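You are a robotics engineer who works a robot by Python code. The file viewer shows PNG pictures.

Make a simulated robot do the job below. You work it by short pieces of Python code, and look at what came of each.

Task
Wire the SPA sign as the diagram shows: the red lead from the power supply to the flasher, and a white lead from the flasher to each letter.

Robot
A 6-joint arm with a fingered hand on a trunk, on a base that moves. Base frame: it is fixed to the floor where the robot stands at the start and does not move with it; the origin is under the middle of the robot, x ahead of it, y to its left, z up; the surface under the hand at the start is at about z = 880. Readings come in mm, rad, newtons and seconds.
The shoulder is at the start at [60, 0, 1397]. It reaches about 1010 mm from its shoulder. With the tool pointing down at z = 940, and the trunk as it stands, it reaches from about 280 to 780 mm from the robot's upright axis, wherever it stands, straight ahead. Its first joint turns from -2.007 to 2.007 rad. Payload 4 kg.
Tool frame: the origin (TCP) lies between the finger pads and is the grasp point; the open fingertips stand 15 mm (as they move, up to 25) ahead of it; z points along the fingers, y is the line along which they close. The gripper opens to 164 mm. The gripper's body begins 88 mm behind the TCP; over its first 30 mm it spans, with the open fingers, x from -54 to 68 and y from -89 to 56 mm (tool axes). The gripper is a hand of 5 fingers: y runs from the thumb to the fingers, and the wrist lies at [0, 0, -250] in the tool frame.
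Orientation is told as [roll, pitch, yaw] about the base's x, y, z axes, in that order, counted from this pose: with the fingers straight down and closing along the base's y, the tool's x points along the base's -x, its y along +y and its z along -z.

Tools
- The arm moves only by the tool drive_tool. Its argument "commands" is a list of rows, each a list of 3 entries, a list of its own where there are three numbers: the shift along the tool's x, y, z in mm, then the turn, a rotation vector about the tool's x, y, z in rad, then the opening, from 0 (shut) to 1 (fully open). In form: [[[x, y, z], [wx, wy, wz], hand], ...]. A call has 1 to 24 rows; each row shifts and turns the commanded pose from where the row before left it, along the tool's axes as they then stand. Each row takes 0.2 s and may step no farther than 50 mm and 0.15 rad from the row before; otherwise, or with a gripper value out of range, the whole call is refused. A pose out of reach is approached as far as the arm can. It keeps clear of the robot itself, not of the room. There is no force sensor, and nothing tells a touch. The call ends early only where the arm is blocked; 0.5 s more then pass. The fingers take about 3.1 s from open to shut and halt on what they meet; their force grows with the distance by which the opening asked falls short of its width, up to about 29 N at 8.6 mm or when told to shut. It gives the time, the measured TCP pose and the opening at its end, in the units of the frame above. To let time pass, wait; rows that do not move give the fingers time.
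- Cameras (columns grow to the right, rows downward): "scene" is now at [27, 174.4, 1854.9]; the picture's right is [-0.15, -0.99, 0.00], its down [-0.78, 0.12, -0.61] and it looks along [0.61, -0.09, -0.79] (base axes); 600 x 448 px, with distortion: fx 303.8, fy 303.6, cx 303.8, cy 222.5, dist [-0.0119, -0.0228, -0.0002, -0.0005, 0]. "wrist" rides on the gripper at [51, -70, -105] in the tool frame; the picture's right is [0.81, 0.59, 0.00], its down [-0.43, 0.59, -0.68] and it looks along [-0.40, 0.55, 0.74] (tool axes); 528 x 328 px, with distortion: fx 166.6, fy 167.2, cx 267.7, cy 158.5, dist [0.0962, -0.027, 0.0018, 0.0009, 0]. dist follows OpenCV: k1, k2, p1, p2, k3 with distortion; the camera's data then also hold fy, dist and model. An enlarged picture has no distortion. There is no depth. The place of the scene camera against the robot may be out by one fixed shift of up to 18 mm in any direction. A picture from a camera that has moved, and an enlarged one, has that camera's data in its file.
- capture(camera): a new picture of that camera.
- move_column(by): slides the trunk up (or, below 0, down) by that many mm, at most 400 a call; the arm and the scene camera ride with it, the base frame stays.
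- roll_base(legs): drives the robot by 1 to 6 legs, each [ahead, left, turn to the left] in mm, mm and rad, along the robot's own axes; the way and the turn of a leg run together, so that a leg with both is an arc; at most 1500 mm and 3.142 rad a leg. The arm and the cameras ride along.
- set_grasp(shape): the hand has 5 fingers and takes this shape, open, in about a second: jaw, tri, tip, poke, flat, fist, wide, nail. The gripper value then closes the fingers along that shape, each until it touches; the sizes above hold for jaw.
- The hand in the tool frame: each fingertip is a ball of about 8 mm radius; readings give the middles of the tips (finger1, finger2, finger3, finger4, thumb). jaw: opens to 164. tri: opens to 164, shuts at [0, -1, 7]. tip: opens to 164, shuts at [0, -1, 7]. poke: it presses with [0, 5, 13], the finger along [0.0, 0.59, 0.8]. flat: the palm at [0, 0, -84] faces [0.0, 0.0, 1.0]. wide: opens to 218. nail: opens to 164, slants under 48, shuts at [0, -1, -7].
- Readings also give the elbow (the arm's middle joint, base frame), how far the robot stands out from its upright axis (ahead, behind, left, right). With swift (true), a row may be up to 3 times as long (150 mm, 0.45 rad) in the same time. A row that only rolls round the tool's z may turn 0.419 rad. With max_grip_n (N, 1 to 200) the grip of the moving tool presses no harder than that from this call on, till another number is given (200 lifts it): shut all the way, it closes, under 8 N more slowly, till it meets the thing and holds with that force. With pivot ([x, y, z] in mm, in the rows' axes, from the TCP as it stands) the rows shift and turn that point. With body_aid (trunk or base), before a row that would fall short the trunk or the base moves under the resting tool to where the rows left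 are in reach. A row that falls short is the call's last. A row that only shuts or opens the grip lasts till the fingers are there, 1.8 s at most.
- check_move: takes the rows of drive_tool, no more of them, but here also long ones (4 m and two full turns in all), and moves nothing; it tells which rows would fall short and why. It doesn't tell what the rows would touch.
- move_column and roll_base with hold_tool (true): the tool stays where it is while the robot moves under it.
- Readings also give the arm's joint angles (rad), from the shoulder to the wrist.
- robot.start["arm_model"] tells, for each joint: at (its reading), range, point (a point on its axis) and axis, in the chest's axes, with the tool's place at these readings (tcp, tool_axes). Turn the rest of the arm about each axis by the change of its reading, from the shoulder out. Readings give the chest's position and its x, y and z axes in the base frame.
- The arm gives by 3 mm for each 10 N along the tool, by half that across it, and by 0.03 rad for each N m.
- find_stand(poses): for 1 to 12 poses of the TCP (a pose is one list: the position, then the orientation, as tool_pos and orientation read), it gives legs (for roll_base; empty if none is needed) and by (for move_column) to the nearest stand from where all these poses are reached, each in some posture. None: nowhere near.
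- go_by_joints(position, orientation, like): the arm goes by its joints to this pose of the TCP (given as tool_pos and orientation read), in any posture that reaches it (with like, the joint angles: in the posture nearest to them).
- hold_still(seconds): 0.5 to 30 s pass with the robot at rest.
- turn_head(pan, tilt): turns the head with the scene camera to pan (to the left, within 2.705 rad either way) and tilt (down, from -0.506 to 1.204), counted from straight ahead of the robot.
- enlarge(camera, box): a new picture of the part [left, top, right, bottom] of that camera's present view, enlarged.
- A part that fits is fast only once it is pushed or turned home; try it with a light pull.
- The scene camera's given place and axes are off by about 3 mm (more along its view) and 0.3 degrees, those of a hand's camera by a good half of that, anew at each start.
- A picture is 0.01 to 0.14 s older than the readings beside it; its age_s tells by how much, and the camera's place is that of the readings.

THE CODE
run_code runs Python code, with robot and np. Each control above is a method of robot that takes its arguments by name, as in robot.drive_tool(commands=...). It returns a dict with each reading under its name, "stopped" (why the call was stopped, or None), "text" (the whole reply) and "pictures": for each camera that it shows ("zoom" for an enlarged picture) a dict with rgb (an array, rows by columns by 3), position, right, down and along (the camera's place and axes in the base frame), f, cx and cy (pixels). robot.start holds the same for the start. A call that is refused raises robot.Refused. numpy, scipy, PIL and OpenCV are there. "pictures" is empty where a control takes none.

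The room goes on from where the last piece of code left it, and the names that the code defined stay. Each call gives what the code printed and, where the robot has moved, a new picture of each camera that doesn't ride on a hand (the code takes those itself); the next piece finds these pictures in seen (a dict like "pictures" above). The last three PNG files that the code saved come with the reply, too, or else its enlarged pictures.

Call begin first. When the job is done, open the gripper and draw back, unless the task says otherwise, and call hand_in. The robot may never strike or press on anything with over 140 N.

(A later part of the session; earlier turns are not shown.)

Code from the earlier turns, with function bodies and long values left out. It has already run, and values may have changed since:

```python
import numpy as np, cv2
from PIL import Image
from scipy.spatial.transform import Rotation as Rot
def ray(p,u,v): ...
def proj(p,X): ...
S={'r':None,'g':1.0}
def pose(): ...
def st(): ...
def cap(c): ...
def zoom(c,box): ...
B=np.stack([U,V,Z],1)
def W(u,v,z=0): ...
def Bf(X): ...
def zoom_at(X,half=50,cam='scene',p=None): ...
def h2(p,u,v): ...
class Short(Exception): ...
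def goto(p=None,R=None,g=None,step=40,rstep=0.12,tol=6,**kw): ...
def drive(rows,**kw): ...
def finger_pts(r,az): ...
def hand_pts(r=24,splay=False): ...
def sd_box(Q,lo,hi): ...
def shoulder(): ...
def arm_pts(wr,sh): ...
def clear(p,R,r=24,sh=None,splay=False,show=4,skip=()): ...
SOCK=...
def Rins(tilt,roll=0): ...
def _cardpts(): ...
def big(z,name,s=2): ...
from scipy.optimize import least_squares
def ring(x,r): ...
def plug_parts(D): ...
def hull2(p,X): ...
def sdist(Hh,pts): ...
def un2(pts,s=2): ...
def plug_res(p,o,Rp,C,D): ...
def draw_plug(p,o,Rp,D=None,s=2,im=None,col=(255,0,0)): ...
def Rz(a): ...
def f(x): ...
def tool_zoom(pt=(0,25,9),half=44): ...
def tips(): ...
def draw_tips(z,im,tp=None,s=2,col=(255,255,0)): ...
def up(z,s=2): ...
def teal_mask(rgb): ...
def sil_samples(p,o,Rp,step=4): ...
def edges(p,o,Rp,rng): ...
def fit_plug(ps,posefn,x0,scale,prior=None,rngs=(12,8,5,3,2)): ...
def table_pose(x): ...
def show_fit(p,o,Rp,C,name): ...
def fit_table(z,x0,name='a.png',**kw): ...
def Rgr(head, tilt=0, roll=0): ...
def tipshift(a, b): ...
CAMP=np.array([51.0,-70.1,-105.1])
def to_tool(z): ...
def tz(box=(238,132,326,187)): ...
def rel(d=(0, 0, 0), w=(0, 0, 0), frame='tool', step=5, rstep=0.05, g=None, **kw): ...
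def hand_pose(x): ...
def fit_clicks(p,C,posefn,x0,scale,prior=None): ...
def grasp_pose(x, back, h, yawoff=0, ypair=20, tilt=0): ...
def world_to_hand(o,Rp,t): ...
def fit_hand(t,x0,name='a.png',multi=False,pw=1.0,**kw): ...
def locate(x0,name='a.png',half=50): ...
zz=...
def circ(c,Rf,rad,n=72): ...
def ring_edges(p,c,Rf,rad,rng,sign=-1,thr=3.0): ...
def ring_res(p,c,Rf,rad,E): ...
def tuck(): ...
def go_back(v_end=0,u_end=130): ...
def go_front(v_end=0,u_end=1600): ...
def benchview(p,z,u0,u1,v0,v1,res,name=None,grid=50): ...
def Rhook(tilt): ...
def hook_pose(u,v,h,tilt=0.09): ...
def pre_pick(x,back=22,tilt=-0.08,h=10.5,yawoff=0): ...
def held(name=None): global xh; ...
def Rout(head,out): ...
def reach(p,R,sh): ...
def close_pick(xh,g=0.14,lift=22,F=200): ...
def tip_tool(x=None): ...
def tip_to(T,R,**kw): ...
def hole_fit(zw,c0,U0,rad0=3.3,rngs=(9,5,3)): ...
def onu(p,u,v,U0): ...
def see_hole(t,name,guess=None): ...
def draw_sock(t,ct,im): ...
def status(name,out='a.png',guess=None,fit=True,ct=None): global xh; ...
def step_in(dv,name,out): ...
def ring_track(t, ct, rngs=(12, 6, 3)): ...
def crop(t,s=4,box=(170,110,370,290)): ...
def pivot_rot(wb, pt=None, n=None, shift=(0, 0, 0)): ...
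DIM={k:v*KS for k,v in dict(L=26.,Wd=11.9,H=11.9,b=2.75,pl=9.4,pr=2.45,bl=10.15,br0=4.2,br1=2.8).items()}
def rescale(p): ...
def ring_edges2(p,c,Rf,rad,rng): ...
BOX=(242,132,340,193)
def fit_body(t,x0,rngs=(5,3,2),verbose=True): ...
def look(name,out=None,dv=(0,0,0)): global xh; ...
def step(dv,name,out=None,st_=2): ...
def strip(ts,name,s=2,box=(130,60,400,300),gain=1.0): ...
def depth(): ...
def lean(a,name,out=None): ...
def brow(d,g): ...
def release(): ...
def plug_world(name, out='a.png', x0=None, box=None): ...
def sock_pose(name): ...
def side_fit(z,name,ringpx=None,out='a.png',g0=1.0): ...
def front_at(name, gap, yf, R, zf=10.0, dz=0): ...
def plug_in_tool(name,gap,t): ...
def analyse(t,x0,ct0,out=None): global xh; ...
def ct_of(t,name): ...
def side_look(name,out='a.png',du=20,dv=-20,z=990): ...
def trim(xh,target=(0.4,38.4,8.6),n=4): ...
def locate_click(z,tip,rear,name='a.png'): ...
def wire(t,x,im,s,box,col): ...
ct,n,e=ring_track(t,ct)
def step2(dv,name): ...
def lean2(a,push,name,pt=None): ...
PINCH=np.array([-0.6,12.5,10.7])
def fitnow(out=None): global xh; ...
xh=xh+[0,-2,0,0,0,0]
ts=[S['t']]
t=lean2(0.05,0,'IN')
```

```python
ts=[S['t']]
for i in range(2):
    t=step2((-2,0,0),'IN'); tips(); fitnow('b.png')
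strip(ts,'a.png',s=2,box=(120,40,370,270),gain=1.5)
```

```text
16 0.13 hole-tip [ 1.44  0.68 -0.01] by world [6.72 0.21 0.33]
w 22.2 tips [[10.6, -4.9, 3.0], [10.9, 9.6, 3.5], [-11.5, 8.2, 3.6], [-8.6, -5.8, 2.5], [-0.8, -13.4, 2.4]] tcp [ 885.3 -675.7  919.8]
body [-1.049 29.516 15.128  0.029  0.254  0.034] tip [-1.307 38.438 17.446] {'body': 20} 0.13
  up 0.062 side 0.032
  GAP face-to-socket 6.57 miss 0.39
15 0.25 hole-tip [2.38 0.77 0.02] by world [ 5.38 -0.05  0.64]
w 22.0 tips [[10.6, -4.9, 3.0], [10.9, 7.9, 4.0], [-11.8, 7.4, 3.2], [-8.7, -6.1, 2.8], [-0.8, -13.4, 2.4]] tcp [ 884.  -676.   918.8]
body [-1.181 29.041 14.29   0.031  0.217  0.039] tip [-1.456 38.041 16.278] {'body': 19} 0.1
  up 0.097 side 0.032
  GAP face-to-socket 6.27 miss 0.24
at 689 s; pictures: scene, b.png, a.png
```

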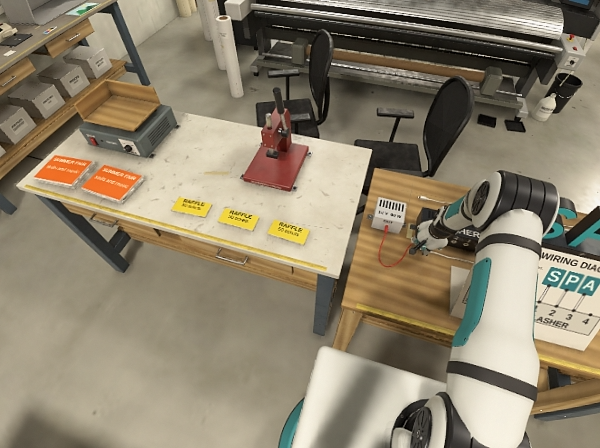

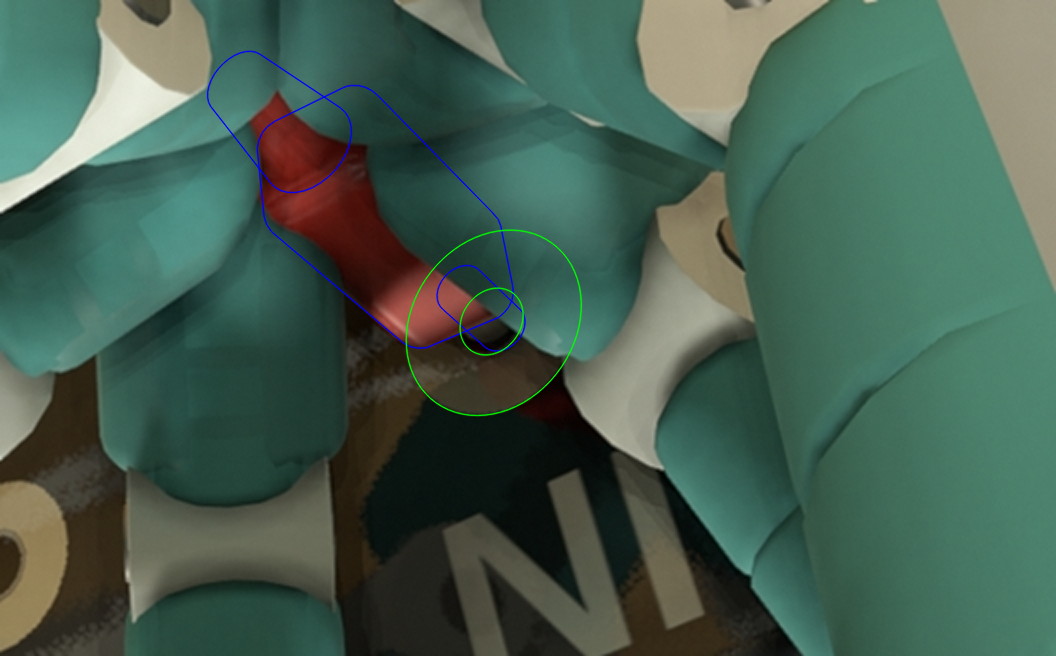

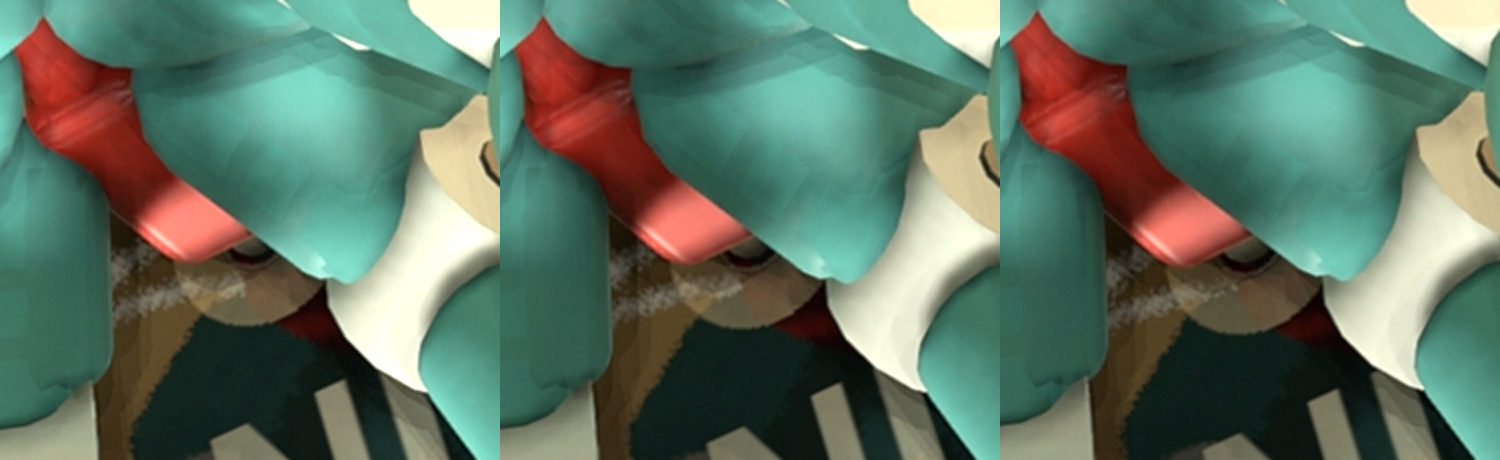

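```python
ts=[S['t']]
PINCH=np.array([-0.6,11,10.5])
for i in range(3):
    t=step2((0,0.4,1.5),'IN'); tips(); fitnow('b.png')
strip(ts,'a.png',s=2,box=(120,40,370,270),gain=1.5)
```

```text
14 0.13 hole-tip [ 2.36  0.31 -1.68] by world [ 4.39 -0.11 -1.59]
w 22.0 tips [[10.6, -4.9, 3.0], [10.9, 7.9, 4.0], [-11.8, 7.4, 3.2], [-8.7, -6.1, 2.8], [-0.8, -13.4, 2.4]] tcp [ 882.8 -675.3  918.8]
body [-1.124 28.739 15.074  0.032  0.252  0.039] tip [-1.412 37.666 17.369] {'body': 19} 0.06
  up 0.063 side 0.033
  GAP face-to-socket 6.17 miss 0.21
13 0.13 hole-tip [ 2.73 -0.43 -1.58] by world [ 6.2  -0.33 -1.3 ]
w 22.0 tips [[10.6, -4.9, 3.0], [10.9, 7.9, 4.0], [-11.8, 7.4, 3.2], [-8.0, -5.7, 1.7], [-0.8, -13.4, 2.4]] tcp [ 883.9 -675.8  920.5]
body [-4.972 34.732 24.491  0.198  0.519 -0.023] tip [-6.551 42.584 29.062] {'body': 19} 0.07
  up -0.212 side 0.173
  GAP face-to-socket 13.14 miss 0.7
13 0.16 hole-tip [-4.39  1.03 -2.63] by world [14.33 -4.21  6.49]
w 22.0 tips [[10.6, -4.9, 3.0], [10.9, 7.9, 4.0], [-11.8, 7.4, 3.2], [-8.0, -5.7, 1.7], [-0.8, -13.4, 2.4]] tcp [ 883.6 -674.5  923. ]
body [-2.148 30.372 20.73   0.096  0.47   0.024] tip [-2.936 38.556 24.905] {'body': 20, 'boot': 2} 0.23
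  up -0.158 side 0.086
  GAP face-to-socket 9.13 miss 1.17
at 690 s; pictures: scene, b.png, a.png
```

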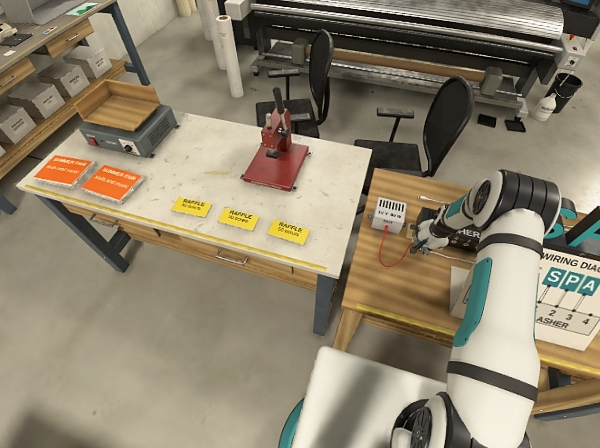

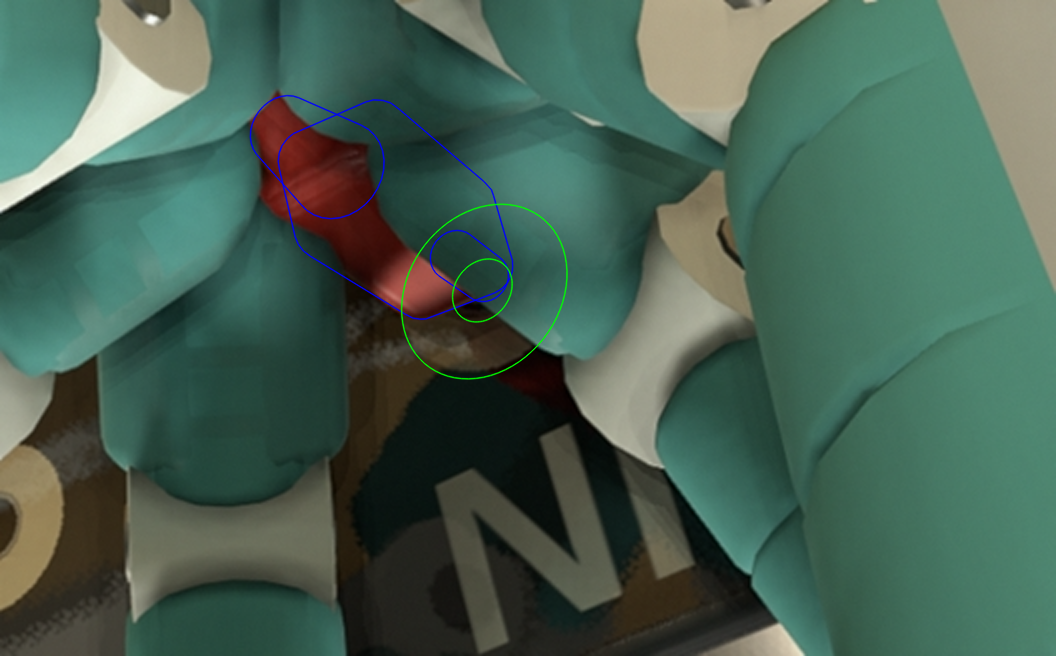

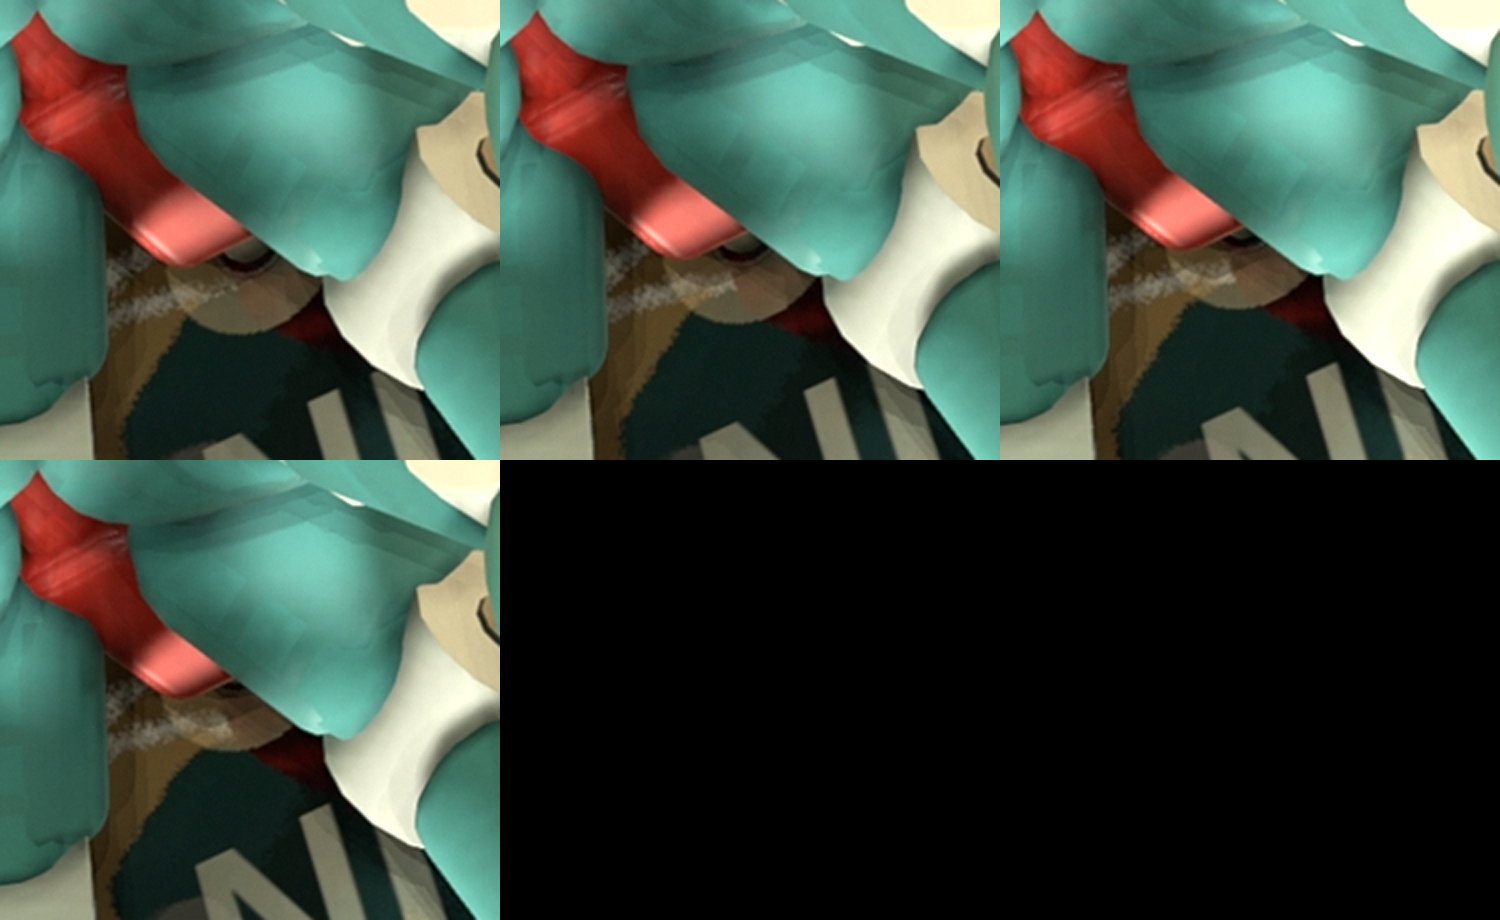

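```python
def ring_ray(t,name,ct0=None,rngs=(12,6,3)):
    cw=ct_of(t,name); ct,n,e=ring_track(t,cw if ct0 is None else ct0,rngs); w=ct-CAMP; w/=np.linalg.norm(w)
    return CAMP+w*((cw-CAMP)@w),n,e,cw
def axis_x(ct,gap,pin=None,roll=0):
    a=ct-(PINCH if pin is None else pin); a/=np.linalg.norm(a); o=ct-gap*a
    return np.r_[o,np.arctan2(-a[0],a[1]),np.arcsin(a[2]),roll]
def gapfit(t,name,g0=5,out=None,ct0=None):
    global xh
    ct,n,e,cw=ring_ray(t,name,ct0); y=np.array([g0,0,0,0.])
    f=lambda y:axis_x(ct,y[0],PINCH+[y[1],0,y[2]],y[3])
    for rng in (12,8,5,3,2):
        C=edges(t,*hand_pose(f(y)),rng); C={'body':C['body']}
        y=least_squares(lambda y:np.r_[plug_res(t,*hand_pose(f(y)),C,DIM),y[1]/0.3,y[2]/0.3,y[3]/0.05],y,loss='cauchy',f_scale=0.7,x_scale=[1,1,1,.04]).x
    xh=f(y); a=B.T@t['tool'][1]@hand_pose(xh)[1][:,0]; S['ct']=ct; S['t']=t
    print('ring',n,round(e,2),'ct',ct.round(1),'cw',cw.round(1),'| gap',round(y[0],2),'dp',y[1:].round(2),'up',round(a[2],3),'side',round(a[1],3),'face y',round(xh[1],1),len(C['body']))
    if out: Image.fromarray(draw_sock(t,ct,draw_plug(t,*hand_pose(xh),col=(0,0,255),im=np.clip(cv2.resize(np.asarray(t['rgb']),None,fx=2,fy=2,interpolation=cv2.INTER_CUBIC)*1.4,0,255).astype(np.uint8)))).save(out)
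    return y[0]
for i,tt in enumerate(ts): gapfit(tt,'IN',6,'b.png')
Image.fromarray(np.clip(crop(t,5,(110,30,330,220))*1.8,0,255).astype(np.uint8)).save('a.png')
```

```text
ring 17 0.24 ct [-1.1 34.3 14.6] cw [-1.3 33.5 15.2] | gap 5.84 dp [-0.   -0.01 -0.  ] up 0.14 side 0.024 face y 28.5 17
ring 14 0.12 ct [-1.2 34.1 15.8] cw [-1.4 33.4 16.4] | gap 6.02 dp [0.17 0.05 0.01] up 0.09 side 0.034 face y 28.3 18
ring 5 9 ct [-1.1 31.4 16.7] cw [-1.1 31.4 16.7] | gap 2.77 dp [ 0.09  1.29 -0.  ] up 0.073 side 0.031 face y 28.7 19
ring 5 9 ct [-2.3 30.9 18.5] cw [-2.3 30.9 18.5] | gap 5.02 dp [ 1.34  0.02 -0.26] up -0.067 side 0.143 face y 26.3 20
at 690 s; pictures: b.png, a.png
```

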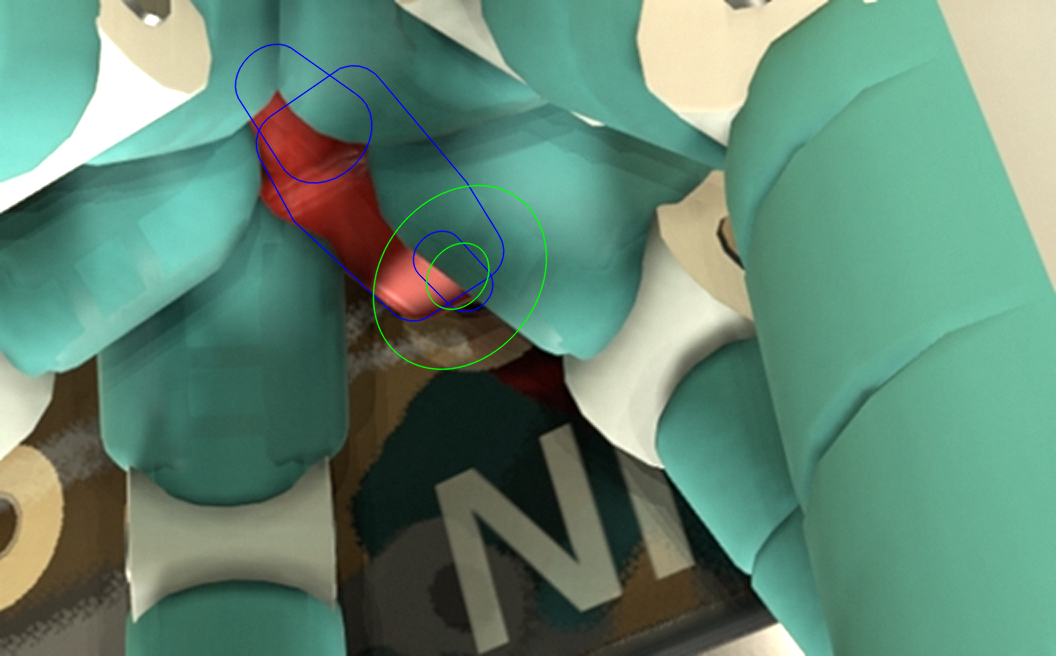

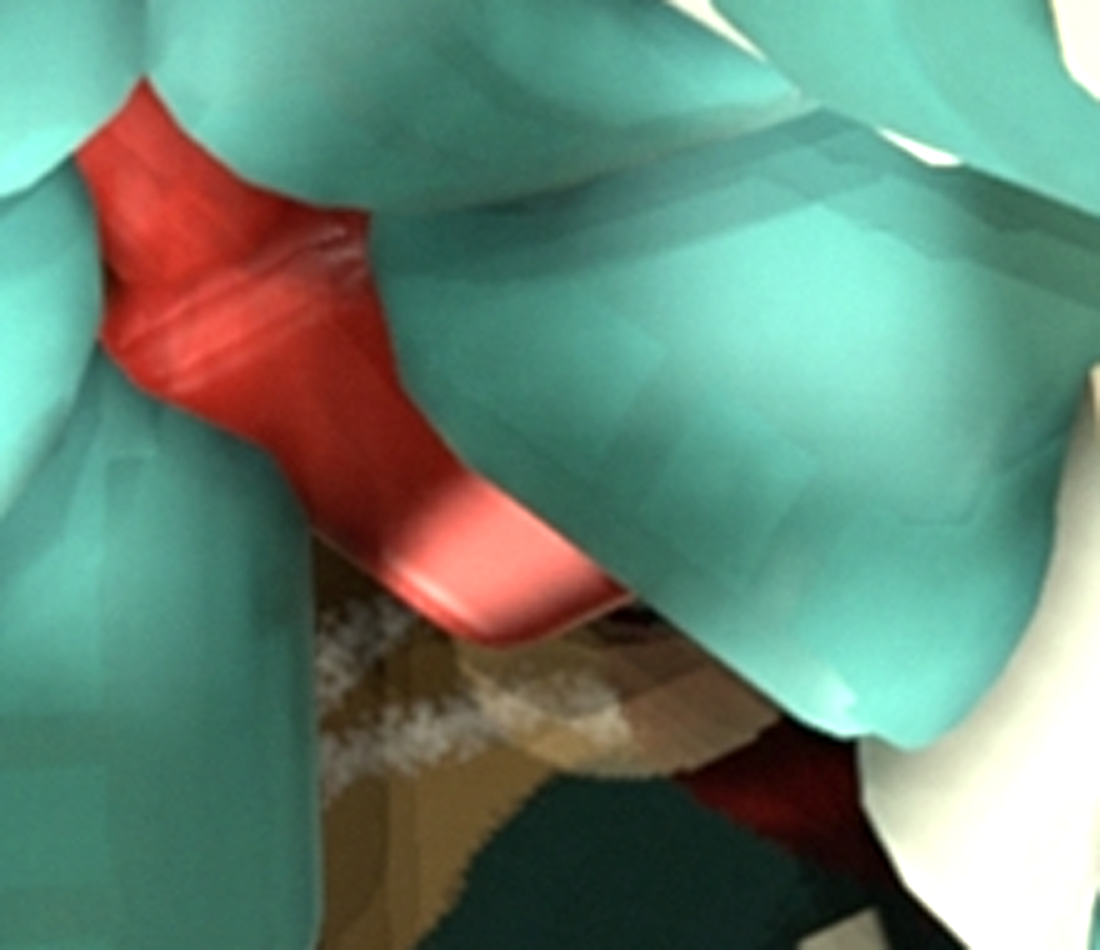

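```python
z=zoom_at(W(865,-675,925),24); big(z,'a.png',2)
w=cap('wrist'); z2=zoom('wrist',(240,140,360,260)); big(z2,'b.png',2)
st()
p,Rr=pose(); print(B.T@Rr)
```

```text
{'clock': 690.2, 'tool_pos': [1042.7, -385.3, 923.0], 'orientation': [0.314, -0.001, 1.867], 'gripper_width': 22.0, 'joint angles': [0.082, 1.194, 0.0, 1.424, 0.126, 0.209, -0.197], 'robot x, y, heading': [1741.5, -220.2, -2.846], 'trunk travel left (down, up)': [-926.0, 64.0], 'stands out': [756.0, 336.0, 308.0, 321.0]}
[[-0.002 -0.951 -0.309]
 [-1.     0.001  0.002]
 [-0.001  0.309 -0.951]]
at 690 s; pictures: a.png, b.png
```

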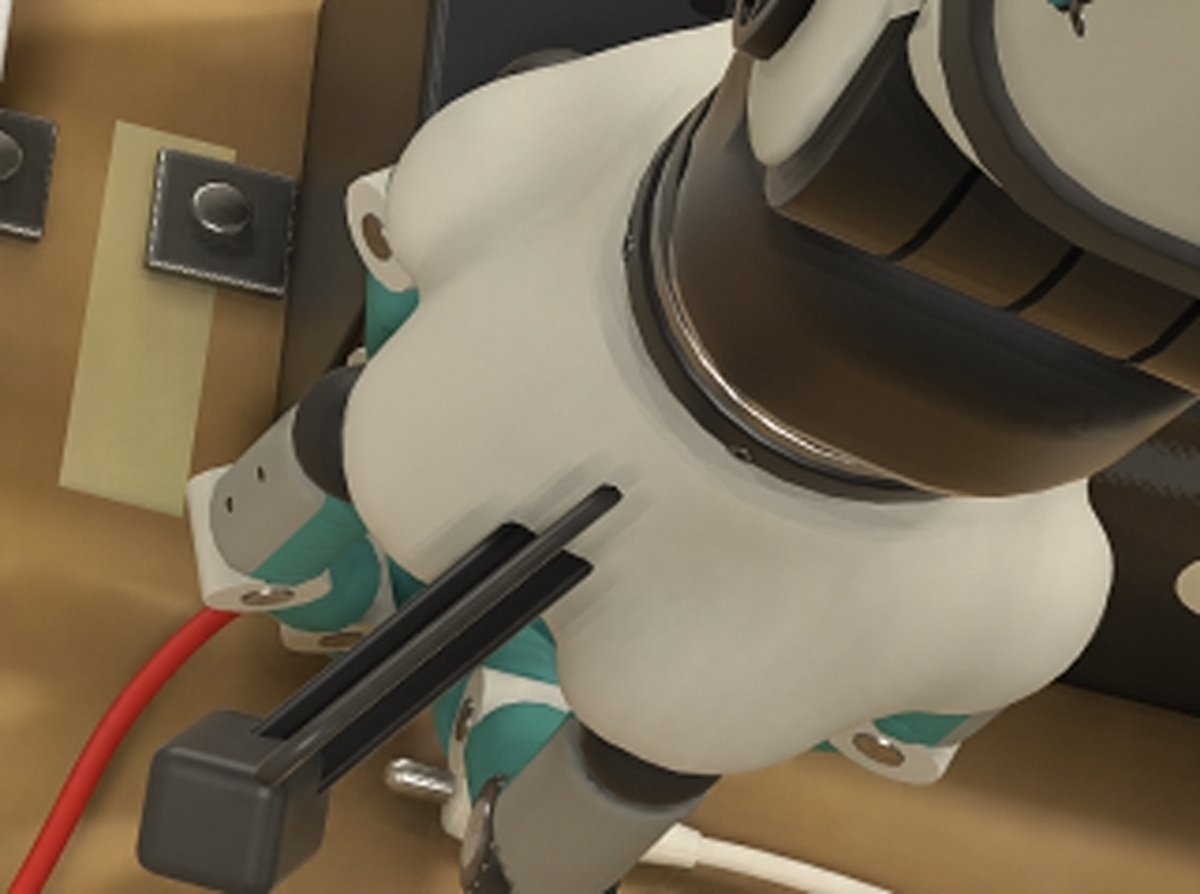

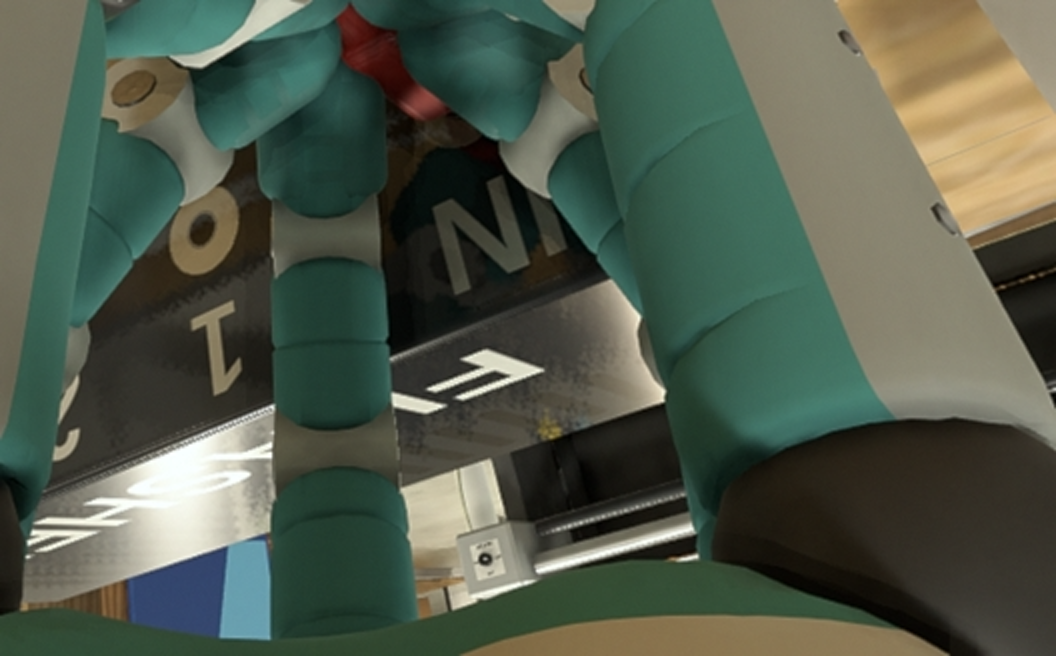

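```python
def uncrop(P,s,box): return (np.array(P,float)+0.5)/s-0.5+np.array(box[:2])
t0=S['ref0'] if 'ref0' in S else None
# rear line height from the earlier picture (camera is fixed in the tool frame)
o,Rp=hand_pose([-0.519,32.219,13.085,-0.016,0.11,-0.026])
for q in uncrop([(225,465),(440,325)],5,(100,20)):
    r=ray(t,*q); r=r[1] if isinstance(r,tuple) else r
    s=((o-DIM['L']*Rp[:,0])-CAMP)@Rp[:,0]/(r@Rp[:,0]); print('rear line in plug frame',Rp.T@(CAMP+s*r-o))
box=(110,30)
body=uncrop([(315,528),(350,553),(390,583),(430,617),(465,638),(500,646),(540,637),(580,620),(625,599)],5,box)
rear=uncrop([(115,350),(230,283),(320,235)],5,box)
ringp=uncrop([(455,655),(470,700),(510,745),(560,770),(620,778),(680,770),(740,748),(778,720)],5,box)
Rf=t['tool'][1].T@B; cw=ct_of(t,'IN'); print(cw)
def linedist(P,a,b): d=(b-a)/np.linalg.norm(b-a); return (P-a)@np.array([-d[1],d[0]])
def res(y,zr):
    x=y[:6]; ct=y[6:9]; o,Rp=hand_pose(x); a=Rp[:,0]
    L=proj(t,o+np.array([[-DIM['L'],3,zr],[-DIM['L'],-3,zr]])@Rp.T)
    off=(ct-o)-((ct-o)@a)*a; c=o-(o[1]-11)/a[1]*a
    return np.r_[plug_res(t,o,Rp,{'body':body},DIM)/0.4,linedist(rear,*L)/0.8,ring_res(t,ct,Rf,9.1,ringp)/0.7,off/0.4,(ct-cw)/1.0,(c[0]+0.6)/0.7,(c[2]-10.5)/2,x[5]/0.1]
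s=least_squares(res,np.r_[-1,27,16,0,0.35,0,cw],args=(-3.6,),x_scale=[1,1,1,.04,.04,.04,1,1,1]); y=s.x
sd=np.sqrt(np.diag(np.linalg.inv(s.jac.T@s.jac))); o,Rp=hand_pose(y[:6]); a=B.T@t['tool'][1]@Rp[:,0]
print(y,sd,s.fun.round(1)); print('gap',(y[6:9]-o)@Rp[:,0],'up',a[2],'side',a[1])
Image.fromarray(draw_sock(t,y[6:9],draw_plug(t,o,Rp,col=(0,0,255)))).save('a.png')
```

```text
rear line in plug frame [-25.506   3.782  -5.097]
rear line in plug frame [-25.506  -4.759  -4.564]
[-2.345 30.937 18.479]
[-0.388 27.645 16.846  0.029  0.311 -0.005 -0.53  32.507 18.279] [0.341 0.632 0.707 0.012 0.007 0.023 0.302 0.544 0.591] [-0.1 -0.4 -0.2  1.7 -0.2 -1.3 -0.3  0.5  0.6  0.9 -0.4 -0.4 -0.4  0.6  0.4 -0.3 -0.7 -0.4  0.7  0.5 -0.   0.1 -0.3  1.8  1.6 -0.2  1.   0.5 -0. ]
gap 5.069550260305806 up 0.0015857587363308757 side 0.028130601354130164
at 690 s; pictures: a.png
```

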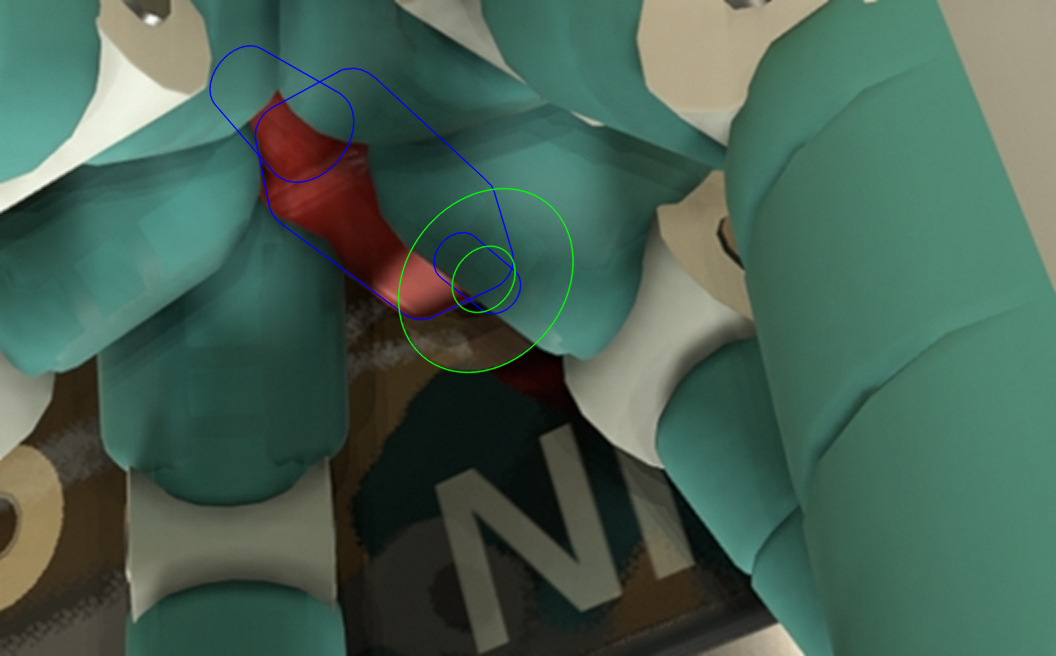

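```python
xh=y[:6].copy(); S['ct']=y[6:9].copy(); PINCH=np.array([0.0,10.5,11.3])
ts=[t]
t=lean2(0.04,0.8,'IN'); tips()
t=lean2(0.04,0.8,'IN'); tips()
t=lean2(0.04,0.8,'IN'); tips()
strip(ts,'a.png',s=2,box=(110,20,360,250),gain=1.8)
Image.fromarray(np.clip(crop(t,5,(110,30,330,220))*1.8,0,255).astype(np.uint8)).save('b.png')
```

```text
9 0.11 ct [ 0.5 31.5 18.9] tcp [ 881.4 -673.9  921. ] tilt 0.347
w 22.0 tips [[10.6, -4.9, 3.0], [10.9, 7.9, 4.0], [-11.8, 7.4, 3.2], [-8.0, -5.7, 1.7], [-0.8, -13.4, 2.4]] tcp [ 883.8 -672.9  921.1]
2 9 ct [ 0.5 30.6 19.5] tcp [ 883.  -674.7  921.6] tilt 0.382
w 22.1 tips [[10.6, -4.9, 3.0], [10.9, 7.9, 4.0], [-11.8, 7.4, 3.2], [-8.0, -5.7, 1.7], [-0.3, -13.6, 2.5]] tcp [ 883.5 -676.   922.5]
0 9 ct [ 0.5 29.8 20.1] tcp [ 879.4 -673.3  922.9] tilt 0.418
w 22.1 tips [[10.6, -4.9, 3.0], [10.9, 7.9, 4.0], [-11.8, 7.4, 3.2], [-8.0, -5.7, 1.7], [-0.3, -13.6, 2.5]] tcp [ 881.2 -675.2  922.6]
at 693 s; pictures: scene, a.png, b.png
```

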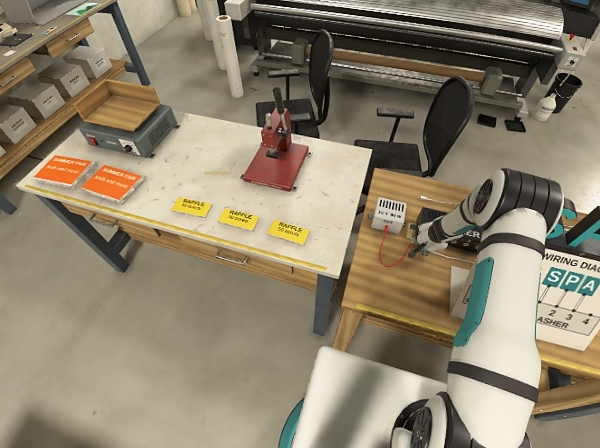

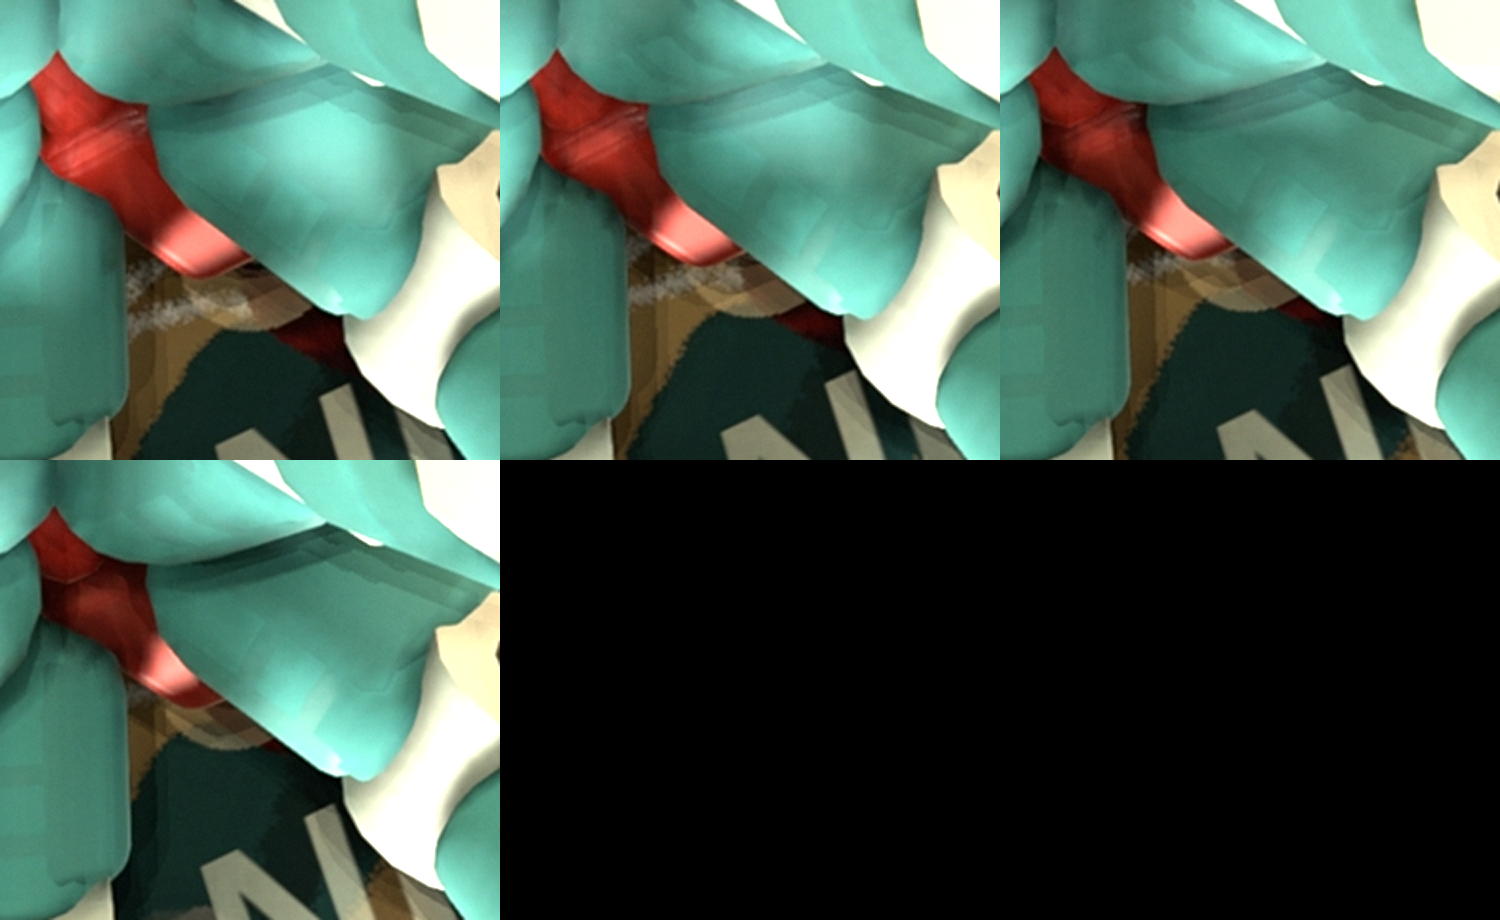

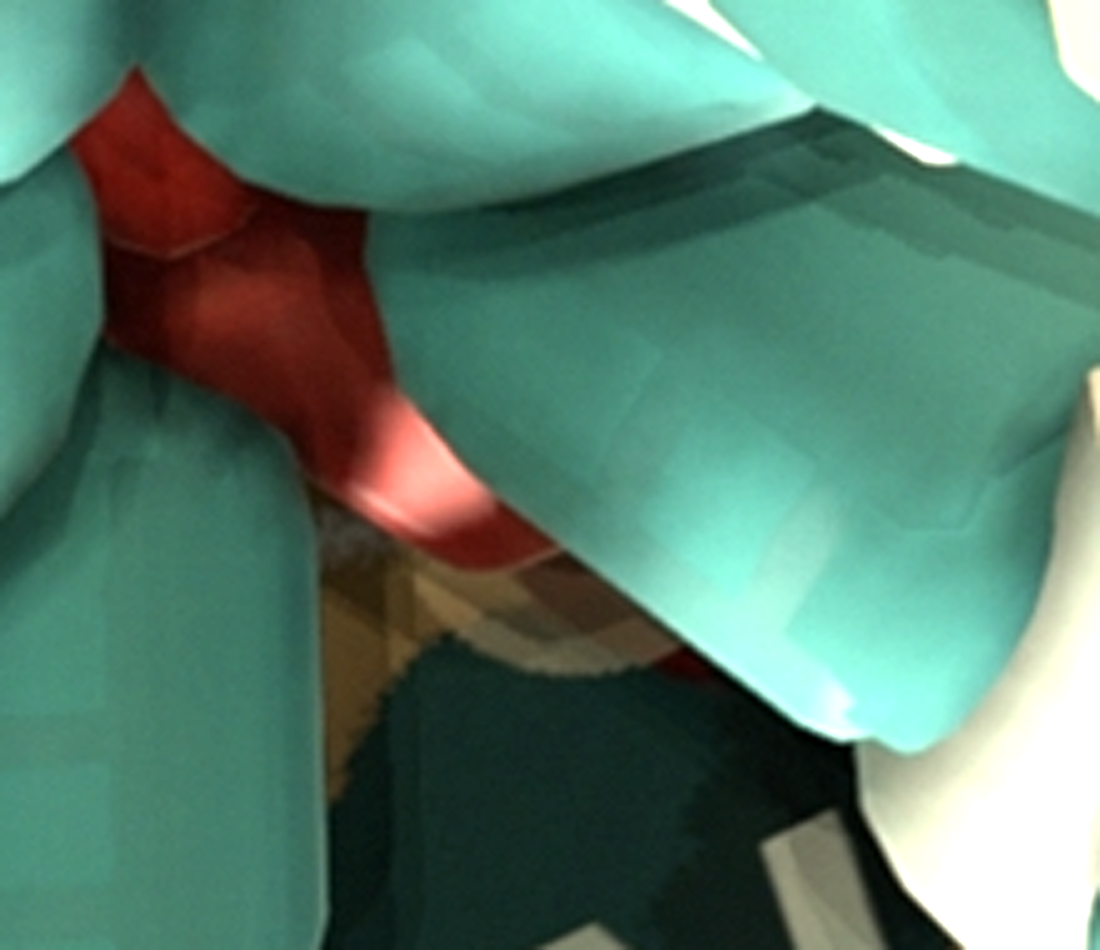

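```python
def clickgap(t,name,body,ringp,boot=None,s_=5,box=(110,30),x0=None,pin=None,out='a.png'):
    global xh
    body=uncrop(body,s_,box); ringp=uncrop(ringp,s_,box); boot=None if boot is None else uncrop(boot,s_,box)
    Rf=t['tool'][1].T@B; cw=ct_of(t,name); pin=PINCH if pin is None else pin
    def res(y):
        x=y[:6]; ct=y[6:9]; o,Rp=hand_pose(x); a=Rp[:,0]
        off=(ct-o)-((ct-o)@a)*a; c=o-(o[1]-pin[1])/a[1]*a
        r=[plug_res(t,o,Rp,{'body':body},DIM)/0.4,ring_res(t,ct,Rf,9.1,ringp)/0.7,off/0.4,(ct-cw)/1.0,[(c[0]-pin[0])/0.7,(c[2]-pin[2])/1.5,x[5]/0.1]]
        if boot is not None: r.append(ring_res(t,o-DIM['L']*a,Rp,DIM['br0'],boot)/0.8)
        return np.concatenate(r)
    s=least_squares(res,np.r_[xh if x0 is None else x0,cw],x_scale=[1,1,1,.04,.04,.04,1,1,1]); y=s.x
    o,Rp=hand_pose(y[:6]); a=B.T@t['tool'][1]@Rp[:,0]; xh=y[:6].copy(); S['ct']=y[6:9].copy()
    print(y,s.fun.round(1)); g=(y[6:9]-o)@Rp[:,0]; print('gap',g,'up',a[2],'side',a[1])
    if out: Image.fromarray(draw_sock(t,y[6:9],draw_plug(t,o,Rp,col=(0,0,255)))).save(out)
    return g
clickgap(t,'IN',[(312,481),(350,503),(390,528),(430,555),(465,569),(500,569),(530,561),(557,550)],[(413,585),(440,622),(480,655),(530,673),(580,675),(630,668),(680,646)],[(107,241),(165,257),(215,243),(255,207)],x0=[-0.4,26,19,0.03,0.42,0])
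```

```text
[ 0.541 25.696 18.508 -0.017  0.343  0.135  0.427 26.998 18.989] [ 0.4 -0.3 -0.2  0.8 -1.1 -0.6  0.8  0.3 -0.5 -0.1  0.6  0.5 -0.2  0.1 -0.3 -0.3 -0.   0.  -0.8  1.7 -2.2  0.4  1.2  1.4  0.2 -0.4  0.3 -0.1]
gap 1.3863193342381224 up 0.08770283167445794 side -0.013747748201033975
at 693 s; pictures: a.png
```

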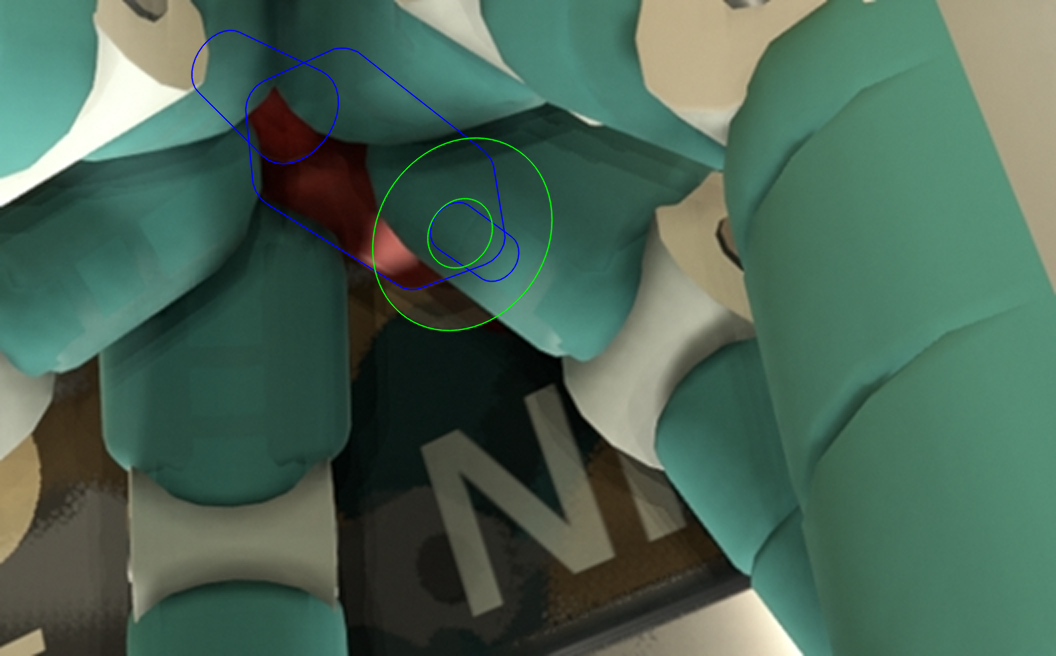

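```python
ts=[t]
for i in range(2):
    rel((-1.5,0,0),frame='bench',step=2); t=tz(BOX); ts.append(t); tips()
drive([brow([2.5,0,0],S['g']),brow([0,0,0],0.165)]); t=tz(BOX); ts.append(t); tips()
drive([brow([3,0,0],0.215)]); t=tz(BOX); ts.append(t); tips()
drive([brow([3,0,0],0.25)]); t=tz(BOX); ts.append(t); tips()
strip(ts,'a.png',s=2,box=(110,20,360,250),gain=1.8)
```

```text
w 22.1 tips [[10.6, -4.9, 3.0], [10.9, 7.9, 4.0], [-11.8, 7.4, 3.2], [-8.0, -5.7, 1.7], [-0.3, -13.6, 2.5]] tcp [ 880.3 -674.9  920.6]
w 22.1 tips [[11.1, -6.1, 2.6], [10.9, 7.9, 4.0], [-11.8, 7.4, 3.2], [-8.0, -5.7, 1.7], [-0.3, -13.6, 2.5]] tcp [ 880.1 -675.   920.4]
w 27.1 tips [[20.9, -7.1, 6.3], [12.7, 12.7, 4.7], [-12.1, 14.5, 5.5], [-19.6, -6.2, 6.5], [0.1, -21.9, 6.9]] tcp [ 879.  -674.6  922.5]
w 35.0 tips [[27.0, -7.7, 7.3], [13.1, 19.1, 5.1], [-13.0, 19.1, 4.8], [-23.6, -8.6, 6.1], [-0.5, -25.2, 7.8]] tcp [ 882.7 -675.3  920.8]
w 41.0 tips [[31.6, -9.4, 7.5], [16.2, 22.6, 7.3], [-16.4, 23.9, 6.4], [-26.7, -9.0, 6.2], [-0.9, -27.7, 6.9]] tcp [ 888.  -674.5  922.6]
at 696 s; pictures: scene, a.png
```

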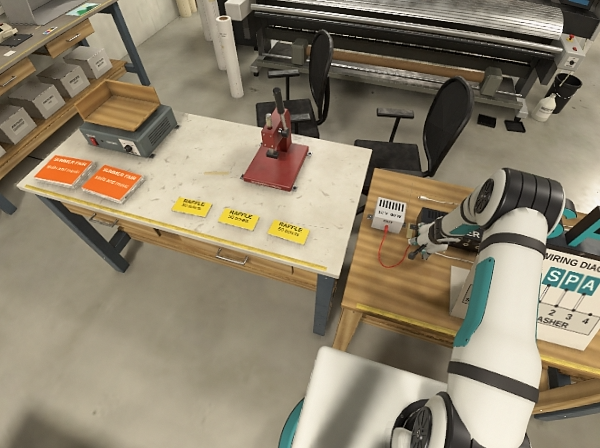

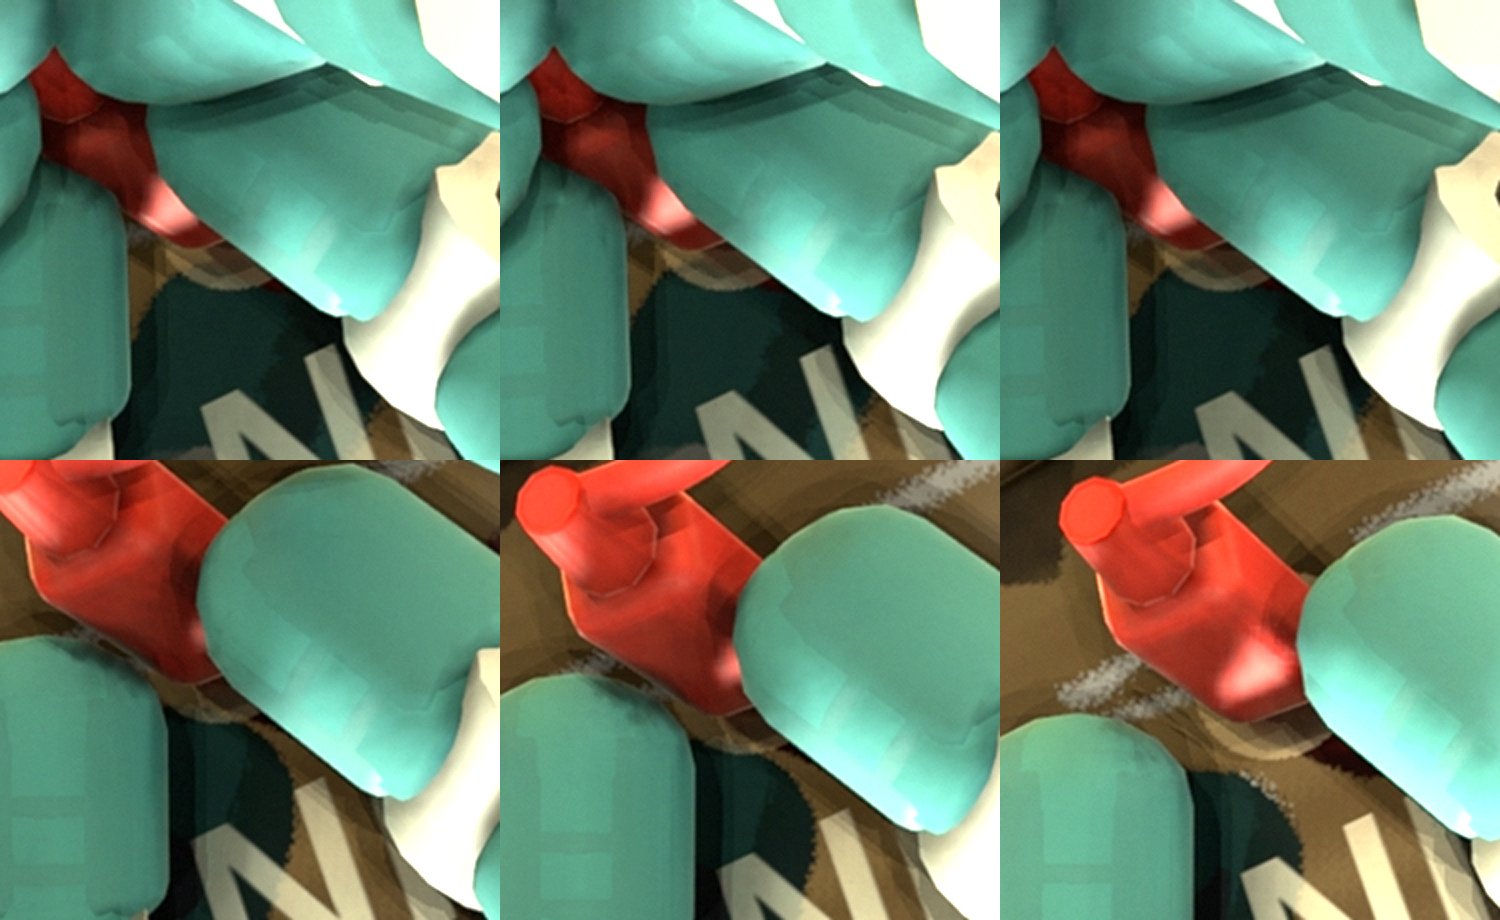

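```python
rel((4,0,0),frame='bench',step=2)
rel((8,0,30),frame='bench',step=8)
w=cap('wrist'); big(w,'c.png',2)
goto(W(915,-680,990),Rins(0.1),step=15)
zz=side_look('IN','b.png')
x=side_fit(zz,'IN',out='a.png')
```

```text
Traceback (most recent call last):
  File "code108", line 4, in <module>
    goto(W(915,-680,990),Rins(0.1),step=15)
    ~~~~^^^^^^^^^^^^^^^^^^^^^^^^^^^^^^^^^^^
  File "code23", line 11, in goto
    raise Short(f'short by {e:.1f} mm {er:.3f} rad at {Bf(p1)}; '+r['text'][:300]+str(r['joint angles']))
Short: short by 41.8 mm 0.344 rad at [ 894.828 -675.084  953.7  ]; clock: 699.7
tool_pos: [1053.6, -382.6, 953.7]
orientation: [0.444, 0.001, 1.865]
gripper_width: 39.9
shape: jaw
fingertips: [[27.8, -8.7, 7.8], [16.5, 23.1, 5.9], [-17.5, 22.4, 8.0], [-26.7, -9.0, 6.2], [-0.9, -27.7, 6.9]]
joint angles: [0.087, 1.079, 0.0, 1.625, 1.716, 0.038, -1.791]
elbow: [1359.[0.087, 1.079, 0.0, 1.625, 1.716, 0.038, -1.791]
at 700 s; pictures: scene, c.png
```

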